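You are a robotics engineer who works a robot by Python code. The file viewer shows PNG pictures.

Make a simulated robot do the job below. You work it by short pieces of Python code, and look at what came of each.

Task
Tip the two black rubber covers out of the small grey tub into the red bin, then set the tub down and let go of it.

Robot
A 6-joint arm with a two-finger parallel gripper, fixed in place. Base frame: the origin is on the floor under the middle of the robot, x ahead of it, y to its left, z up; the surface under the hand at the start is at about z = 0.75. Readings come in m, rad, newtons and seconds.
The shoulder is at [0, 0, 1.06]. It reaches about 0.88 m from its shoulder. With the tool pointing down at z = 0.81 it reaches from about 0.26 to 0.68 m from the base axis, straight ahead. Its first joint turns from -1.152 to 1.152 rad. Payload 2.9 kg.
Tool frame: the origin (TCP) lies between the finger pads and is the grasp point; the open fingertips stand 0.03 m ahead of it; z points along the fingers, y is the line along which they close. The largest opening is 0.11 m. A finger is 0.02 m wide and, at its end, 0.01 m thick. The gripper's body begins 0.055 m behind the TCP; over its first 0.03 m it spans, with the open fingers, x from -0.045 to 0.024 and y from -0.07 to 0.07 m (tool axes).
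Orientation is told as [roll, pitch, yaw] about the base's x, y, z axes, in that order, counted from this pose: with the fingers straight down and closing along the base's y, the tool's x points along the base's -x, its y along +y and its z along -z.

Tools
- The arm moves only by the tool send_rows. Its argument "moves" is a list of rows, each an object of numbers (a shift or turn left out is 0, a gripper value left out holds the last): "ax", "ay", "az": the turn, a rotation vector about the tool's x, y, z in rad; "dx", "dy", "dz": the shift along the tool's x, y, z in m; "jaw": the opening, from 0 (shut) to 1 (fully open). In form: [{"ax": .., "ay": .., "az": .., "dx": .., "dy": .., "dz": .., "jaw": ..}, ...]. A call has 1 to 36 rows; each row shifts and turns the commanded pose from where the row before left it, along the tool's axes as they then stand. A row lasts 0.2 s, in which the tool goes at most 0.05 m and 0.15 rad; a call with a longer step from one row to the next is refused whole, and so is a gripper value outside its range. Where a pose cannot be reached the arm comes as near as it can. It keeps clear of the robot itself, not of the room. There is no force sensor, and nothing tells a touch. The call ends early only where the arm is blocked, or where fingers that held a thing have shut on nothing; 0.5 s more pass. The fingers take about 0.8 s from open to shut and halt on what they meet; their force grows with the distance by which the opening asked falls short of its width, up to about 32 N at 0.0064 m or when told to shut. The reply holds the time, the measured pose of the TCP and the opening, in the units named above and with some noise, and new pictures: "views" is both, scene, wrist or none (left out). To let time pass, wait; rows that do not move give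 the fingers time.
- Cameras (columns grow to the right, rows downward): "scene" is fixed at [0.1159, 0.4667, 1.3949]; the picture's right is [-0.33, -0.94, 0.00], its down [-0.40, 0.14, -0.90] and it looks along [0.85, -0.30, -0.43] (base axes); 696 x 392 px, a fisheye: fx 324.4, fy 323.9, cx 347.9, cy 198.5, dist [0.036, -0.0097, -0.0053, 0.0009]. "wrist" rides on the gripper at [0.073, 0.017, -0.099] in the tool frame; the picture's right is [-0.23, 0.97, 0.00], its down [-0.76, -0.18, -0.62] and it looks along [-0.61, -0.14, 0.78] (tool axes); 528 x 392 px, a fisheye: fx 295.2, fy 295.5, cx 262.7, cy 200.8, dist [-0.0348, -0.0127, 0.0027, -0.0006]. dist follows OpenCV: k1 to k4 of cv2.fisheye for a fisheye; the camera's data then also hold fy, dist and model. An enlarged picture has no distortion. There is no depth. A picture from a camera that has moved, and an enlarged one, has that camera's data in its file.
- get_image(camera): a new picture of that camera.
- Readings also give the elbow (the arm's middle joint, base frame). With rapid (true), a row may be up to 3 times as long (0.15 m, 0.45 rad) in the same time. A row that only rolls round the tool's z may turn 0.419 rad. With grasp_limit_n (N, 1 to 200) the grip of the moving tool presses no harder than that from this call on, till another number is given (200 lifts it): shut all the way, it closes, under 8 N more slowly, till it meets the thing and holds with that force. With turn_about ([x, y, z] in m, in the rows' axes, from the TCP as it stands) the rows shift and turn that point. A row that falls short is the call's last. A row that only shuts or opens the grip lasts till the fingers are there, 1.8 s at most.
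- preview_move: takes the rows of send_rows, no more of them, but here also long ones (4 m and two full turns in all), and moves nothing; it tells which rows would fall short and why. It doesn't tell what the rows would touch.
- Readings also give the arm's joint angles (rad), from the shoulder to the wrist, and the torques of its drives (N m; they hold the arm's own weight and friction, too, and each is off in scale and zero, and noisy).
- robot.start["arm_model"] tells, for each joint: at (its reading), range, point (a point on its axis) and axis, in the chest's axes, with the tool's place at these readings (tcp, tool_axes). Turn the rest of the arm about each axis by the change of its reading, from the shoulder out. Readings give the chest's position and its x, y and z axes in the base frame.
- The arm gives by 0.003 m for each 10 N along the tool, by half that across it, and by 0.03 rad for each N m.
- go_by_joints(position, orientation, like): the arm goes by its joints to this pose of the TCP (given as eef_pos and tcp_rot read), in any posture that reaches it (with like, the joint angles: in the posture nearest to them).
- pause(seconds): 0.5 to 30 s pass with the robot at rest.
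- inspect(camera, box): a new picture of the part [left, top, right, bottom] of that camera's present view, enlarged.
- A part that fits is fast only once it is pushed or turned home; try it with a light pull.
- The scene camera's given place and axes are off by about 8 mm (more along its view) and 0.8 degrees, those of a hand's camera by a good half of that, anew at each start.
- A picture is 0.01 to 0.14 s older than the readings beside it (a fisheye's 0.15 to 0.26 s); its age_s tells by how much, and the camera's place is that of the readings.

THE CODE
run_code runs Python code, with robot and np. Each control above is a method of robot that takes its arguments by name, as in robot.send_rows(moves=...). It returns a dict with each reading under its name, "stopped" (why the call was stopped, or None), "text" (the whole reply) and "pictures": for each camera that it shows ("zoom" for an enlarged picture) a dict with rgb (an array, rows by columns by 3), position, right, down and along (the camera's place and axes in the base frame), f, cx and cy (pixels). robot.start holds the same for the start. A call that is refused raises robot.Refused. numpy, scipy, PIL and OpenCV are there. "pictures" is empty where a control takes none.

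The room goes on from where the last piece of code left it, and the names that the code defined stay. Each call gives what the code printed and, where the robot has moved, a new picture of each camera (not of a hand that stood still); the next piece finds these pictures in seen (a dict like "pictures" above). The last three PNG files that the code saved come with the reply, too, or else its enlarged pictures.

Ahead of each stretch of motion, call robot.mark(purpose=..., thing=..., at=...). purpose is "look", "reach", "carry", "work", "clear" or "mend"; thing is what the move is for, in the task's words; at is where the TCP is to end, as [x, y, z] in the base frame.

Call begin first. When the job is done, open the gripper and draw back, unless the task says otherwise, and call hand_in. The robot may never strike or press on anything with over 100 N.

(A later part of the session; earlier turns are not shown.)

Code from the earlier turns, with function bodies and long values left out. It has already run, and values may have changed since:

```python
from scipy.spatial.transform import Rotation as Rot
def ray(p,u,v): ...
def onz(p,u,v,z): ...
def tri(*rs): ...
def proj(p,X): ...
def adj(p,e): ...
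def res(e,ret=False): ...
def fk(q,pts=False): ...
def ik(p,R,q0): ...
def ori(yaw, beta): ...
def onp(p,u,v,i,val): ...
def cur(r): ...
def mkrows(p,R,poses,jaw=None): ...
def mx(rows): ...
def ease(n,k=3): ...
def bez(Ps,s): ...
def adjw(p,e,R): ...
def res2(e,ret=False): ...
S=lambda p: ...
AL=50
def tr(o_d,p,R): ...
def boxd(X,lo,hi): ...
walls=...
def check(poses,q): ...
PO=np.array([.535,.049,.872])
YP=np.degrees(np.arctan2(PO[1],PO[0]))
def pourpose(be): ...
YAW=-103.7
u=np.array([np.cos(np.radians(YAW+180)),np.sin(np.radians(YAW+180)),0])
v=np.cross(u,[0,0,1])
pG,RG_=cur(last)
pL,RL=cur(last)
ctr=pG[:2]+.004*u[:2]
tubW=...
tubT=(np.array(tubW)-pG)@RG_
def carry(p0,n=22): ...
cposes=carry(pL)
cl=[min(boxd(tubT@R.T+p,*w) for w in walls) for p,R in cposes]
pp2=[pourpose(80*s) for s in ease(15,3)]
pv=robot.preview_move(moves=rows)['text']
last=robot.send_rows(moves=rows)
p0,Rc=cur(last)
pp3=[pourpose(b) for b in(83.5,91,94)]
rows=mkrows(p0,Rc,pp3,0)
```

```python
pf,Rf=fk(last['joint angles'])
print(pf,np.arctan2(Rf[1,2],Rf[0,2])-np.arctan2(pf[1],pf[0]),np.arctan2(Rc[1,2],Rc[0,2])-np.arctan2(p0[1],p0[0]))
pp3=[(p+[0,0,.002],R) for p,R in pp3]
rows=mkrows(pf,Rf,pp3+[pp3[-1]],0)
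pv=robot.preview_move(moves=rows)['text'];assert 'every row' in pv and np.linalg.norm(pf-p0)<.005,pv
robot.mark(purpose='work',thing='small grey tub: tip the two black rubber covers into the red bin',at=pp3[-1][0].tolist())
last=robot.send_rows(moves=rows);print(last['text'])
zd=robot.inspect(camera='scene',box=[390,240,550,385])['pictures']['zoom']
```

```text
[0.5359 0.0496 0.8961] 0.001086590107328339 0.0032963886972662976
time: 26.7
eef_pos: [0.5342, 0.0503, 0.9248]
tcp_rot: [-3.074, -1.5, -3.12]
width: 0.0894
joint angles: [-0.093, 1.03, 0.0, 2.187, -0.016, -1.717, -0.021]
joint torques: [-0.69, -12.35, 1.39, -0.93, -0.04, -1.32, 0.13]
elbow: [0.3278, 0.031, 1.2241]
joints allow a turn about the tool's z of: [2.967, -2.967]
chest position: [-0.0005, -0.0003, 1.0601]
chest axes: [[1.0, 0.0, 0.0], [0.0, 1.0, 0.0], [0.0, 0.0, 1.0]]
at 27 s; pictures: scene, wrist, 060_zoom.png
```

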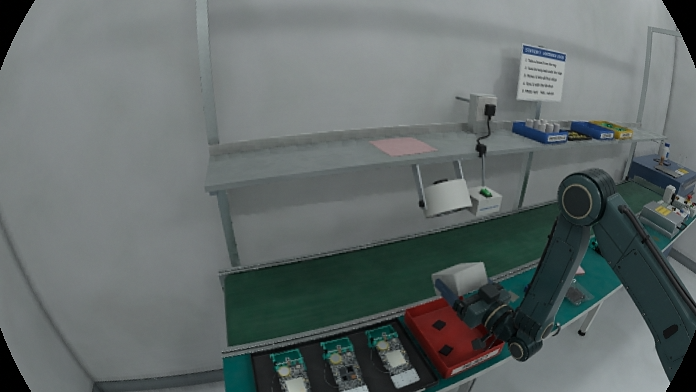

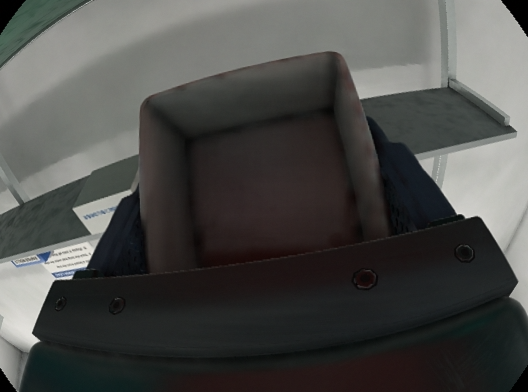

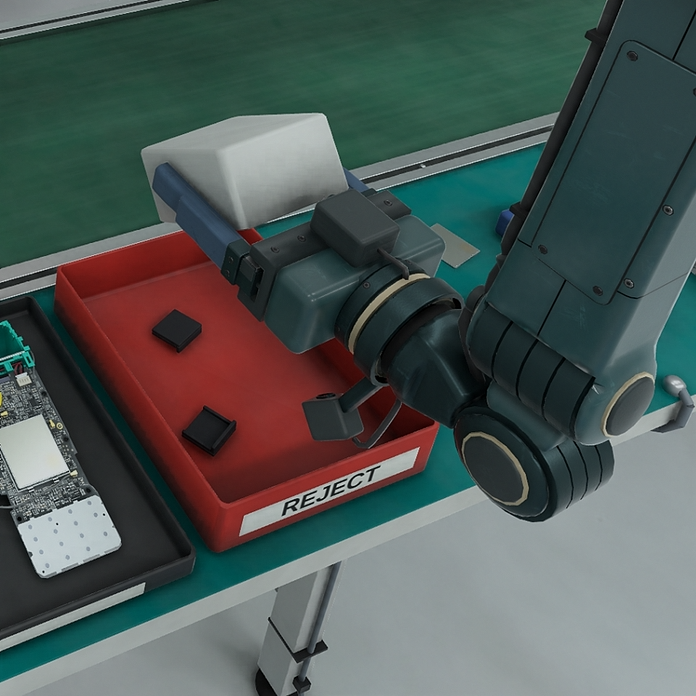

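```python
p0,Rc=cur(last);pf,Rf=fk(last['joint angles'])
ps=(p0+pf)/2;Rs=Rot.from_matrix([Rc,Rf]).mean().as_matrix()
YE=-105.;END=np.array([.5765,-.110,.7844]);n=36;nr=32
ts=np.linspace(0,1,400)
curve=np.array([[YP,b] for b in np.linspace(94,62,60)[:-1]]+[bez([[YP,62],[YP,12],[-35,-12],[YE,-49.8]],t) for t in ts])
L=np.r_[0,np.cumsum(np.linalg.norm(np.diff(curve,axis=0),axis=1))]
sr=np.r_[ease(nr,3),np.ones(n-nr)]
sm=lambda x:np.clip(x,0,1)**2*(3-2*np.clip(x,0,1))
rposes=[]
for i,s in enumerate(sr):
    yw,be=[np.interp(s*L[-1],L,curve[:,k]) for k in(0,1)]
    z=ps[2]+(.885-ps[2])*sm((i+1)/16)+(END[2]+.004-.885)*sm((i+1-25)/11)
    rposes.append((np.array([PO[0]+(END[0]-PO[0])*sm((i+1-21)/11),PO[1]+(END[1]-PO[1])*sm((i+1-8)/23),z]),ori(yw,be)))
rows=mkrows(ps,Rs,rposes,0);print(mx(rows));check(rposes,last['joint angles'])
print(robot.preview_move(moves=rows)['text'])
```

```text
(np.float64(0.01354090481894646), np.float64(0.1173488186110844))
[0.535  0.049  0.9241] [-0.09  1.01  2.19 -0.   -1.68 -0.  ] 0.0 tub 0.096 hand 0.098 cam 0.017 | xmax hand 0.488 wrist 0.385 tilt 142
[0.535  0.049  0.9228] [-0.09  0.98  2.21 -0.   -1.59 -0.  ] 0.0 tub 0.093 hand 0.103 cam 0.023 | xmax hand 0.488 wrist 0.385 tilt 138
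[0.535  0.049  0.9209] [-0.09  0.92  2.23 -0.   -1.44 -0.  ] 0.0 tub 0.089 hand 0.107 cam 0.035 | xmax hand 0.493 wrist 0.387 tilt 132
[0.535  0.049  0.9184] [-0.09  0.86  2.23  0.   -1.27  0.  ] 0.0 tub 0.084 hand 0.112 cam 0.049 | xmax hand 0.499 wrist 0.391 tilt 126
[0.535  0.049  0.9154] [-0.09  0.8   2.22  0.   -1.09  0.  ] 0.0 tub 0.080 hand 0.116 cam 0.062 | xmax hand 0.506 wrist 0.398 tilt 119
[0.535 0.049 0.912] [-0.09  0.76  2.2   0.   -0.9   0.  ] 0.0 tub 0.076 hand 0.120 cam 0.076 | xmax hand 0.514 wrist 0.408 tilt 112
[0.535  0.049  0.9085] [-0.09  0.72  2.17  0.01 -0.72  0.01] 0.0 tub 0.073 hand 0.123 cam 0.089 | xmax hand 0.521 wrist 0.420 tilt 105
[0.535  0.049  0.9048] [-0.1   0.69  2.12  0.02 -0.53  0.03] 0.0 tub 0.070 hand 0.127 cam 0.101 | xmax hand 0.528 wrist 0.434 tilt 99
[0.535  0.0481 0.9011] [-0.11  0.68  2.06  0.04 -0.34  0.06] 0.0 tub 0.067 hand 0.130 cam 0.113 | xmax hand 0.535 wrist 0.450 tilt 92
[0.535  0.0456 0.8975] [-0.11  0.68  2.    0.06 -0.16  0.09] 0.0 tub 0.062 hand 0.132 cam 0.124 | xmax hand 0.540 wrist 0.467 tilt 86
[0.535  0.0416 0.8942] [-0.11  0.69  1.93  0.07  0.01  0.12] 0.0 tub 0.054 hand 0.135 cam 0.134 | xmax hand 0.549 wrist 0.485 tilt 80
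[0.535  0.0362 0.8912] [-0.1   0.71  1.86  0.08  0.17  0.16] 0.0 tub 0.046 hand 0.137 cam 0.144 | xmax hand 0.560 wrist 0.504 tilt 74
[0.535  0.0297 0.8886] [-0.09  0.73  1.78  0.08  0.32  0.2 ] 0.0 tub 0.039 hand 0.138 cam 0.153 | xmax hand 0.571 wrist 0.523 tilt 68
[0.535  0.0222 0.8867] [-0.07  0.76  1.71  0.07  0.46  0.25] 0.0 tub 0.034 hand 0.140 cam 0.161 | xmax hand 0.581 wrist 0.541 tilt 63
[0.535  0.0138 0.8854] [-0.05  0.78  1.63  0.06  0.59  0.31] 0.0 tub 0.032 hand 0.142 cam 0.170 | xmax hand 0.591 wrist 0.559 tilt 58
[0.535  0.0047 0.885 ] [-0.02  0.81  1.56  0.03  0.72  0.38] 0.0 tub 0.031 hand 0.145 cam 0.179 | xmax hand 0.600 wrist 0.575 tilt 53
[ 0.535 -0.005  0.885] [ 0.01  0.84  1.49 -0.01  0.82  0.46] 0.0 tub 0.032 hand 0.145 cam 0.188 | xmax hand 0.609 wrist 0.589 tilt 48
[ 0.535 -0.015  0.885] [ 0.05  0.88  1.43 -0.08  0.92  0.57] 0.0 tub 0.032 hand 0.141 cam 0.196 | xmax hand 0.620 wrist 0.602 tilt 44
[ 0.535  -0.0253  0.885 ] [ 0.1   0.91  1.37 -0.16  1.    0.69] 0.0 tub 0.033 hand 0.138 cam 0.201 | xmax hand 0.628 wrist 0.612 tilt 40
[ 0.535  -0.0357  0.885 ] [ 0.15  0.94  1.31 -0.28  1.07  0.83] 0.0 tub 0.034 hand 0.134 cam 0.202 | xmax hand 0.634 wrist 0.619 tilt 36
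[ 0.535 -0.046  0.885] [ 0.2   0.97  1.26 -0.42  1.12  1.01] 0.0 tub 0.036 hand 0.130 cam 0.203 | xmax hand 0.638 wrist 0.625 tilt 33
[ 0.536 -0.056  0.885] [ 0.25  1.02  1.19 -0.6   1.16  1.22] 0.0 tub 0.037 hand 0.129 cam 0.204 | xmax hand 0.641 wrist 0.628 tilt 29
[ 0.5386 -0.0657  0.885 ] [ 0.31  1.07  1.1  -0.81  1.18  1.46] 0.0 tub 0.039 hand 0.131 cam 0.205 | xmax hand 0.644 wrist 0.630 tilt 25
[ 0.5426 -0.0748  0.885 ] [ 0.36  1.14  0.99 -1.06  1.18  1.75] 0.0 tub 0.041 hand 0.137 cam 0.207 | xmax hand 0.645 wrist 0.631 tilt 22
[ 0.5475 -0.0832  0.885 ] [ 0.4   1.24  0.81 -1.35  1.16  2.1 ] 0.0 tub 0.043 hand 0.144 cam 0.209 | xmax hand 0.645 wrist 0.631 tilt 19
[ 0.5529 -0.0907  0.8828] [ 0.43  1.29  0.72 -1.47  1.1   2.28] 0.0017 tub 0.043 hand 0.151 cam 0.210 | xmax hand 0.644 wrist 0.626 tilt 15
[ 0.5586 -0.0972  0.8766] [ 0.46  1.32  0.71 -1.47  1.03  2.33] 0.0024 tub 0.041 hand 0.155 cam 0.208 | xmax hand 0.641 wrist 0.620 tilt 12
[ 0.564  -0.1026  0.8674] [ 0.49  1.36  0.69 -1.47  0.95  2.38] 0.0011 tub 0.038 hand 0.155 cam 0.203 | xmax hand 0.636 wrist 0.615 tilt 9
[ 0.5689 -0.1066  0.856 ] [ 0.51  1.36  0.75 -1.39  0.87  2.34] 0.0 tub 0.030 hand 0.145 cam 0.197 | xmax hand 0.637 wrist 0.607 tilt 5
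[ 0.5729 -0.1091  0.8433] [ 0.53  1.35  0.84 -1.31  0.78  2.28] 0.0 tub 0.021 hand 0.133 cam 0.189 | xmax hand 0.638 wrist 0.597 tilt 3
[ 0.5755 -0.11    0.8301] [ 0.54  1.36  0.88 -1.26  0.71  2.24] 0.0 tub 0.014 hand 0.121 cam 0.180 | xmax hand 0.638 wrist 0.590 tilt 1
[ 0.5765 -0.11    0.8174] [ 0.54  1.38  0.89 -1.24  0.68  2.22] 0.0 tub 0.013 hand 0.111 cam 0.170 | xmax hand 0.638 wrist 0.587 tilt 0
[ 0.5765 -0.11    0.806 ] [ 0.54  1.41  0.87 -1.23  0.68  2.21] 0.0 tub 0.013 hand 0.103 cam 0.161 | xmax hand 0.638 wrist 0.587 tilt 0
[ 0.5765 -0.11    0.7968] [ 0.54  1.43  0.85 -1.23  0.68  2.2 ] 0.0 tub 0.013 hand 0.097 cam 0.153 | xmax hand 0.638 wrist 0.587 tilt 0
[ 0.5765 -0.11    0.7906] [ 0.54  1.45  0.84 -1.23  0.68  2.2 ] 0.0 tub 0.013 hand 0.094 cam 0.149 | xmax hand 0.638 wrist 0.587 tilt 0
[ 0.5765 -0.11    0.7884] [ 0.54  1.45  0.83 -1.23  0.68  2.2 ] 0.0 tub 0.013 hand 0.093 cam 0.147 | xmax hand 0.638 wrist 0.587 tilt 0
would fall short: row 27 (row 27: joint 4 at its end (1 is at the shoulder); short by 0.013 m and 0.122 rad; another posture of the arm reaches the last pose)
at 27 s; pictures: scene, wrist
```

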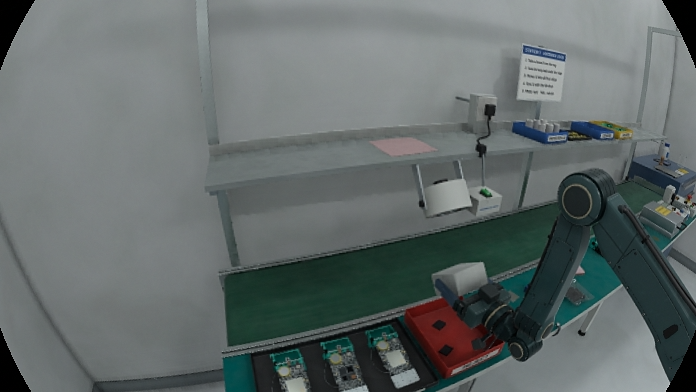

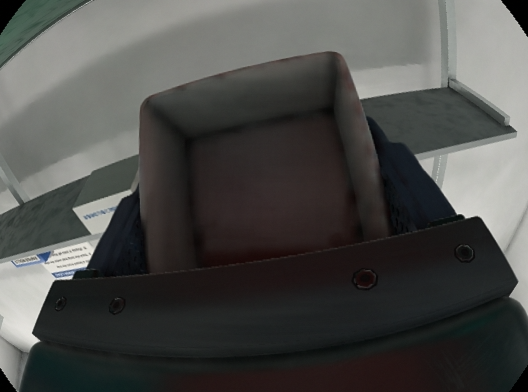

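```python
curve=np.array([[YP,b] for b in np.linspace(94,62,60)[:-1]]+[bez([[YP,62],[YP,8],[-55,-8],[YE,-49.8]],t) for t in ts])
L=np.r_[0,np.cumsum(np.linalg.norm(np.diff(curve,axis=0),axis=1))]
rposes=[]
for i,s in enumerate(sr):
    yw,be=[np.interp(s*L[-1],L,curve[:,k]) for k in(0,1)]
    z=ps[2]+(.879-ps[2])*sm((i+1)/16)+(END[2]+.004-.879)*sm((i+1-25)/11)
    rposes.append((np.array([PO[0]+(END[0]-PO[0])*sm((i+1-22)/11),PO[1]+(END[1]-PO[1])*sm((i+1-8)/23),z]),ori(yw,be)))
rows=mkrows(ps,Rs,rposes,0);print(mx(rows));check(rposes,last['joint angles'])
pv=robot.preview_move(moves=rows)['text'];print(pv)
```

```text
(np.float64(0.013123344725929987), np.float64(0.11608071547998065))
[0.535 0.049 0.924] [-0.09  1.01  2.19 -0.   -1.68 -0.  ] 0.0 tub 0.096 hand 0.098 cam 0.017 | xmax hand 0.488 wrist 0.385 tilt 142
[0.535  0.049  0.9226] [-0.09  0.98  2.21 -0.   -1.59 -0.  ] 0.0 tub 0.093 hand 0.103 cam 0.023 | xmax hand 0.488 wrist 0.385 tilt 138
[0.535  0.049  0.9203] [-0.09  0.92  2.22 -0.   -1.45 -0.  ] 0.0 tub 0.088 hand 0.107 cam 0.034 | xmax hand 0.493 wrist 0.386 tilt 132
[0.535  0.049  0.9174] [-0.09  0.86  2.23  0.   -1.28  0.  ] 0.0 tub 0.083 hand 0.111 cam 0.047 | xmax hand 0.499 wrist 0.391 tilt 126
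[0.535 0.049 0.914] [-0.09  0.81  2.22  0.   -1.1   0.  ] 0.0 tub 0.079 hand 0.114 cam 0.060 | xmax hand 0.506 wrist 0.398 tilt 119
[0.535  0.049  0.9101] [-0.09  0.76  2.2   0.   -0.92  0.  ] 0.0 tub 0.075 hand 0.117 cam 0.073 | xmax hand 0.513 wrist 0.407 tilt 113
[0.535 0.049 0.906] [-0.09  0.73  2.17  0.01 -0.73  0.01] 0.0 tub 0.071 hand 0.120 cam 0.085 | xmax hand 0.521 wrist 0.419 tilt 106
[0.535  0.049  0.9018] [-0.1   0.71  2.12  0.03 -0.55  0.04] 0.0 tub 0.067 hand 0.123 cam 0.097 | xmax hand 0.527 wrist 0.433 tilt 99
[0.535  0.0481 0.8975] [-0.11  0.69  2.07  0.05 -0.37  0.07] 0.0 tub 0.064 hand 0.126 cam 0.108 | xmax hand 0.533 wrist 0.448 tilt 93
[0.535  0.0456 0.8934] [-0.12  0.69  2.01  0.07 -0.2   0.11] 0.0 tub 0.058 hand 0.127 cam 0.118 | xmax hand 0.538 wrist 0.464 tilt 87
[0.535  0.0416 0.8896] [-0.12  0.7   1.94  0.09 -0.03  0.15] 0.0 tub 0.050 hand 0.129 cam 0.127 | xmax hand 0.549 wrist 0.482 tilt 81
[0.535  0.0362 0.8861] [-0.12  0.72  1.87  0.1   0.12  0.2 ] 0.0 tub 0.042 hand 0.130 cam 0.135 | xmax hand 0.560 wrist 0.500 tilt 75
[0.535  0.0297 0.8832] [-0.1   0.74  1.8   0.1   0.26  0.25] 0.0 tub 0.035 hand 0.132 cam 0.143 | xmax hand 0.571 wrist 0.517 tilt 70
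[0.535  0.0222 0.881 ] [-0.09  0.76  1.74  0.1   0.4   0.3 ] 0.0 tub 0.029 hand 0.133 cam 0.151 | xmax hand 0.581 wrist 0.534 tilt 65
[0.535  0.0138 0.8795] [-0.06  0.78  1.67  0.09  0.52  0.36] 0.0 tub 0.026 hand 0.135 cam 0.159 | xmax hand 0.591 wrist 0.550 tilt 60
[0.535  0.0047 0.879 ] [-0.03  0.81  1.61  0.06  0.63  0.43] 0.0 tub 0.025 hand 0.137 cam 0.168 | xmax hand 0.600 wrist 0.565 tilt 56
[ 0.535 -0.005  0.879] [-0.    0.83  1.55  0.03  0.73  0.51] 0.0 tub 0.025 hand 0.140 cam 0.176 | xmax hand 0.607 wrist 0.578 tilt 52
[ 0.535 -0.015  0.879] [ 0.04  0.86  1.49 -0.02  0.82  0.6 ] 0.0 tub 0.026 hand 0.139 cam 0.185 | xmax hand 0.615 wrist 0.590 tilt 48
[ 0.535  -0.0253  0.879 ] [ 0.08  0.88  1.44 -0.09  0.9   0.71] 0.0 tub 0.026 hand 0.135 cam 0.193 | xmax hand 0.623 wrist 0.600 tilt 44
[ 0.535  -0.0357  0.879 ] [ 0.13  0.91  1.39 -0.18  0.96  0.83] 0.0 tub 0.027 hand 0.132 cam 0.194 | xmax hand 0.629 wrist 0.607 tilt 41
[ 0.535 -0.046  0.879] [ 0.17  0.94  1.34 -0.29  1.01  0.97] 0.0 tub 0.028 hand 0.129 cam 0.195 | xmax hand 0.633 wrist 0.613 tilt 37
[ 0.535 -0.056  0.879] [ 0.22  0.97  1.29 -0.42  1.05  1.13] 0.0 tub 0.029 hand 0.129 cam 0.195 | xmax hand 0.635 wrist 0.616 tilt 33
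[ 0.536  -0.0657  0.879 ] [ 0.28  1.    1.24 -0.56  1.07  1.3 ] 0.0 tub 0.031 hand 0.131 cam 0.197 | xmax hand 0.635 wrist 0.617 tilt 30
[ 0.5386 -0.0748  0.879 ] [ 0.33  1.04  1.18 -0.72  1.09  1.49] 0.0 tub 0.033 hand 0.137 cam 0.199 | xmax hand 0.635 wrist 0.618 tilt 26
[ 0.5426 -0.0832  0.879 ] [ 0.37  1.09  1.11 -0.89  1.08  1.7 ] 0.0 tub 0.035 hand 0.144 cam 0.201 | xmax hand 0.635 wrist 0.617 tilt 22
[ 0.5475 -0.0907  0.8769] [ 0.42  1.14  1.03 -1.04  1.05  1.88] 0.0 tub 0.036 hand 0.151 cam 0.202 | xmax hand 0.633 wrist 0.616 tilt 19
[ 0.5529 -0.0972  0.8711] [ 0.45  1.2   0.97 -1.15  1.    2.03] 0.0 tub 0.036 hand 0.151 cam 0.201 | xmax hand 0.631 wrist 0.612 tilt 15
[ 0.5586 -0.1026  0.8625] [ 0.48  1.25  0.93 -1.21  0.93  2.13] 0.0 tub 0.034 hand 0.150 cam 0.197 | xmax hand 0.628 wrist 0.607 tilt 11
[ 0.564  -0.1066  0.8518] [ 0.51  1.28  0.91 -1.24  0.85  2.18] 0.0 tub 0.026 hand 0.140 cam 0.192 | xmax hand 0.632 wrist 0.599 tilt 7
[ 0.5689 -0.1091  0.8399] [ 0.53  1.32  0.92 -1.24  0.76  2.2 ] 0.0 tub 0.019 hand 0.130 cam 0.186 | xmax hand 0.634 wrist 0.591 tilt 3
[ 0.5729 -0.11    0.8275] [ 0.54  1.35  0.91 -1.24  0.71  2.21] 0.0 tub 0.014 hand 0.119 cam 0.178 | xmax hand 0.635 wrist 0.587 tilt 1
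[ 0.5755 -0.11    0.8156] [ 0.55  1.38  0.89 -1.23  0.68  2.21] 0.0 tub 0.013 hand 0.110 cam 0.169 | xmax hand 0.637 wrist 0.586 tilt 0
[ 0.5765 -0.11    0.8049] [ 0.54  1.41  0.87 -1.23  0.68  2.21] 0.0 tub 0.013 hand 0.103 cam 0.160 | xmax hand 0.638 wrist 0.587 tilt 0
[ 0.5765 -0.11    0.7963] [ 0.54  1.43  0.85 -1.23  0.68  2.2 ] 0.0 tub 0.013 hand 0.097 cam 0.153 | xmax hand 0.638 wrist 0.587 tilt 0
[ 0.5765 -0.11    0.7905] [ 0.54  1.45  0.84 -1.23  0.68  2.2 ] 0.0 tub 0.013 hand 0.094 cam 0.148 | xmax hand 0.638 wrist 0.587 tilt 0
[ 0.5765 -0.11    0.7884] [ 0.54  1.45  0.83 -1.23  0.68  2.2 ] 0.0 tub 0.013 hand 0.093 cam 0.147 | xmax hand 0.638 wrist 0.587 tilt 0
every row is in reach
at 27 s; pictures: scene, wrist
```

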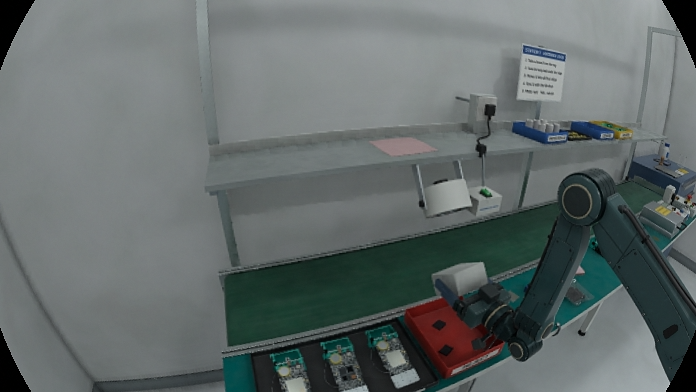

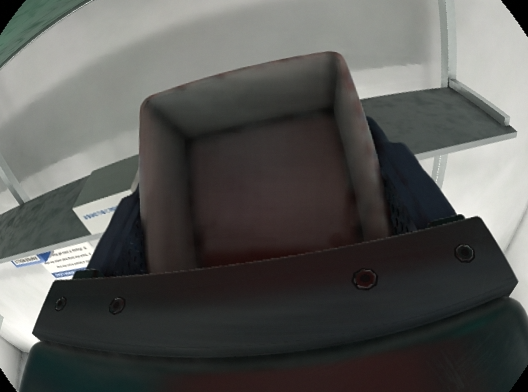

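```python
robot.mark(purpose='carry',thing='small grey tub',at=END.tolist())
last=robot.send_rows(moves=rows);print(last['text'])
p0,Rc=cur(last);T=tubT@Rc.T+p0;print('tub bottom z',T[:24,2].min(),T[:24,2].max())
zk=robot.inspect(camera='scene',box=[455,255,535,325])['pictures']['zoom']
```

```text
time: 34.3
eef_pos: [0.5786, -0.1109, 0.788]
tcp_rot: [-0.003, 0.875, -1.835]
width: 0.0894
joint angles: [0.546, 1.47, 0.0, 0.798, -1.25, 0.684, 2.229]
joint torques: [-0.99, -16.21, 1.35, -4.01, -1.0, -0.7, 0.07]
elbow: [0.3154, -0.1916, 1.0682]
joints allow a turn about the tool's z of: [0.698, -5.236]
chest position: [-0.0005, -0.0003, 1.0601]
chest axes: [[1.0, 0.0, 0.0], [0.0, 1.0, 0.0], [0.0, 0.0, 1.0]]
tub bottom z 0.7531811217205303 0.7540686097261864
at 34 s; pictures: scene, wrist, 067_zoom.png
```

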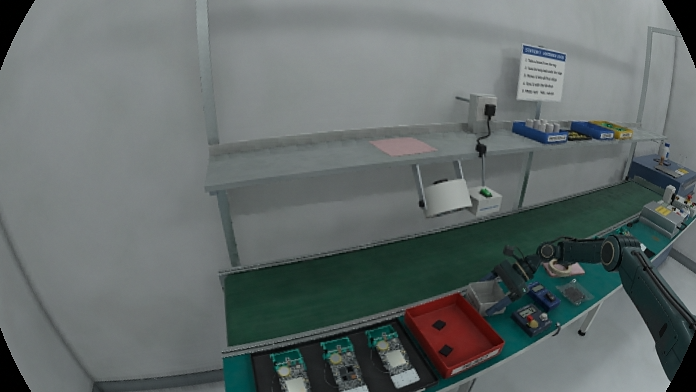

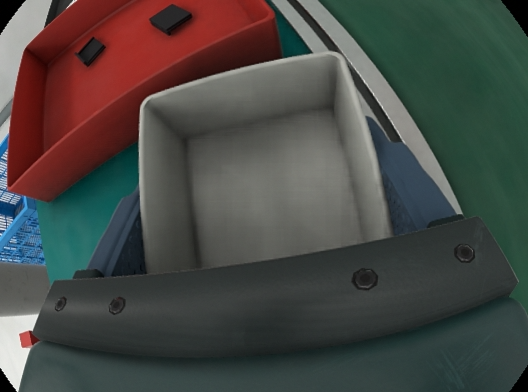

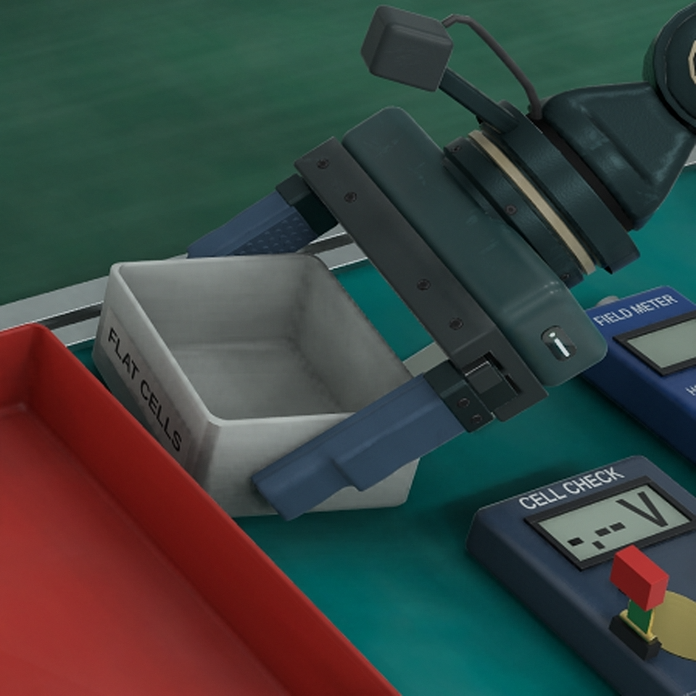

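```python
pd=p0+[0,0,-.004]
robot.mark(purpose='carry',thing='small grey tub',at=pd.tolist())
last=robot.send_rows(moves=mkrows(p0,Rc,[((p0+pd)/2,Rc),(pd,Rc)],0));print(last['text'])
assert last['stopped'] is None and last['eef_pos'][2]<.7865
OUT=np.array([.52,-.135,.95])
robot.mark(purpose='clear',thing='small grey tub',at=OUT.tolist())
last=robot.send_rows(moves=[{'jaw':1}]);print(last['width'],last['stopped'])
assert last['width']>.107
p0,Rc=cur(last);dr=Rot.from_matrix(ori(YE,-38)@Rc.T).as_rotvec()
poses=[(bez([p0,p0+[0,0,.07]-.01*u,p0+[0,0,.125]-.02*u,OUT],s),Rot.from_rotvec(dr*s*s).as_matrix()@Rc) for s in ease(10,3)]
rows=mkrows(p0,Rc,poses,1)
pv=robot.preview_move(moves=rows)['text'];assert 'every row' in pv,pv
last=robot.send_rows(moves=rows);print(last['text'])
f1=robot.inspect(camera='scene',box=[390,260,570,385]);f2=robot.inspect(camera='scene',box=[455,270,525,325])
```

```text
time: 35.2
eef_pos: [0.5771, -0.1097, 0.7848]
tcp_rot: [-0.001, 0.872, -1.832]
width: 0.0894
joint angles: [0.545, 1.47, 0.0, 0.806, -1.239, 0.681, 2.215]
joint torques: [-0.24, -15.05, 1.47, -3.76, -0.2, -0.59, 0.15]
elbow: [0.3154, -0.1916, 1.0682]
joints allow a turn about the tool's z of: [0.698, -5.236]
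chest position: [-0.0006, -0.0003, 1.0601]
chest axes: [[1.0, 0.0, 0.0001], [0.0, 1.0, 0.0], [-0.0001, 0.0, 1.0]]
0.1101 None
time: 38.3
eef_pos: [0.5189, -0.1351, 0.9491]
tcp_rot: [-0.002, 0.661, -1.837]
width: 0.1101
joint angles: [0.579, 0.913, 0.0, 1.33, -1.042, 0.826, 2.082]
joint torques: [-1.19, -14.37, 1.42, -4.24, -0.77, -0.47, 0.1]
elbow: [0.2585, -0.1655, 1.2594]
joints allow a turn about the tool's z of: [0.873, -5.061]
chest position: [-0.0005, -0.0003, 1.0601]
chest axes: [[1.0, 0.0, 0.0], [0.0, 1.0, 0.0], [0.0, 0.0, 1.0]]
at 38 s; pictures: scene, wrist, 073_zoom.png, 074_zoom.png
```

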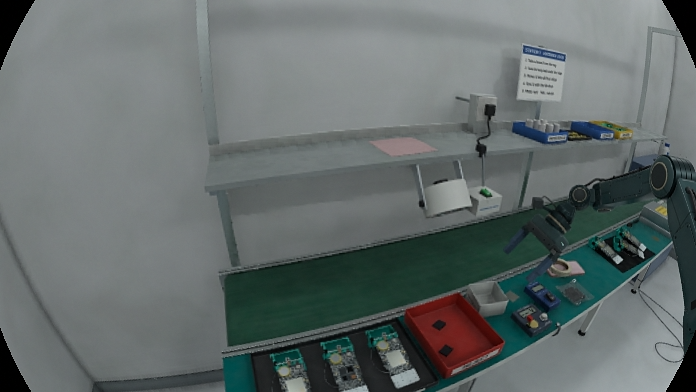

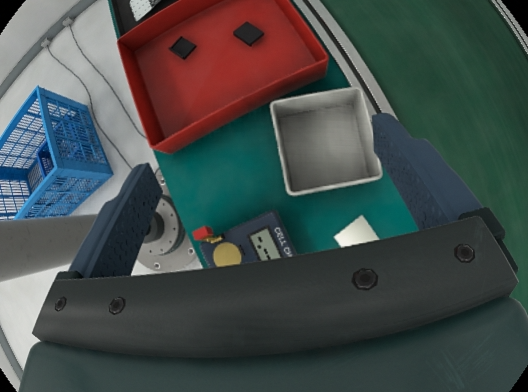

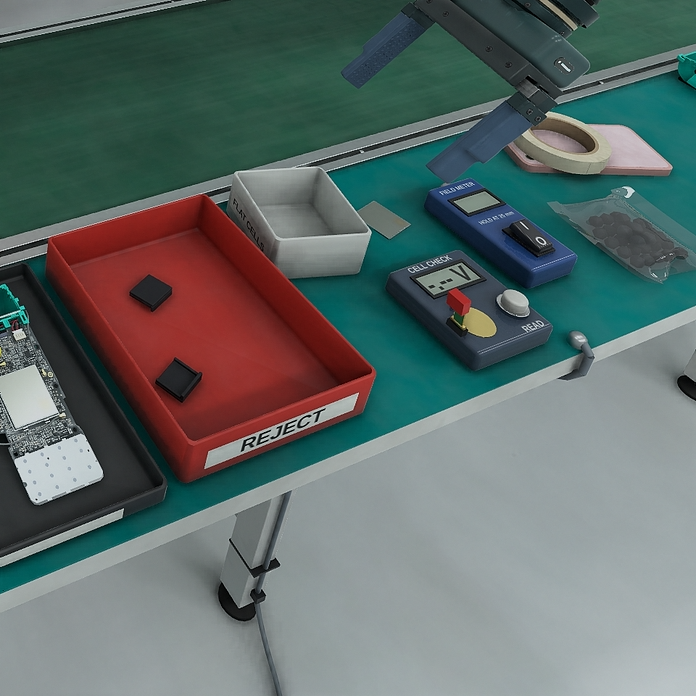

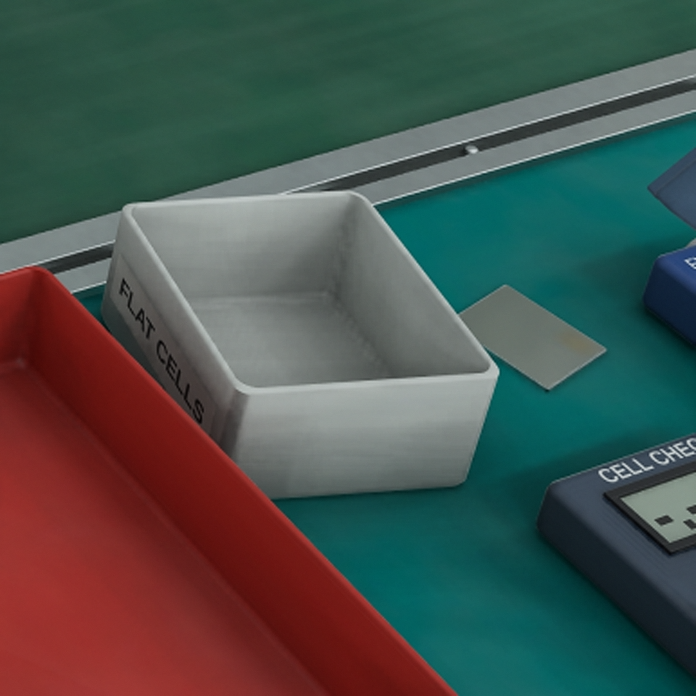

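Request:
hand_in()

```text
Handed in.
```

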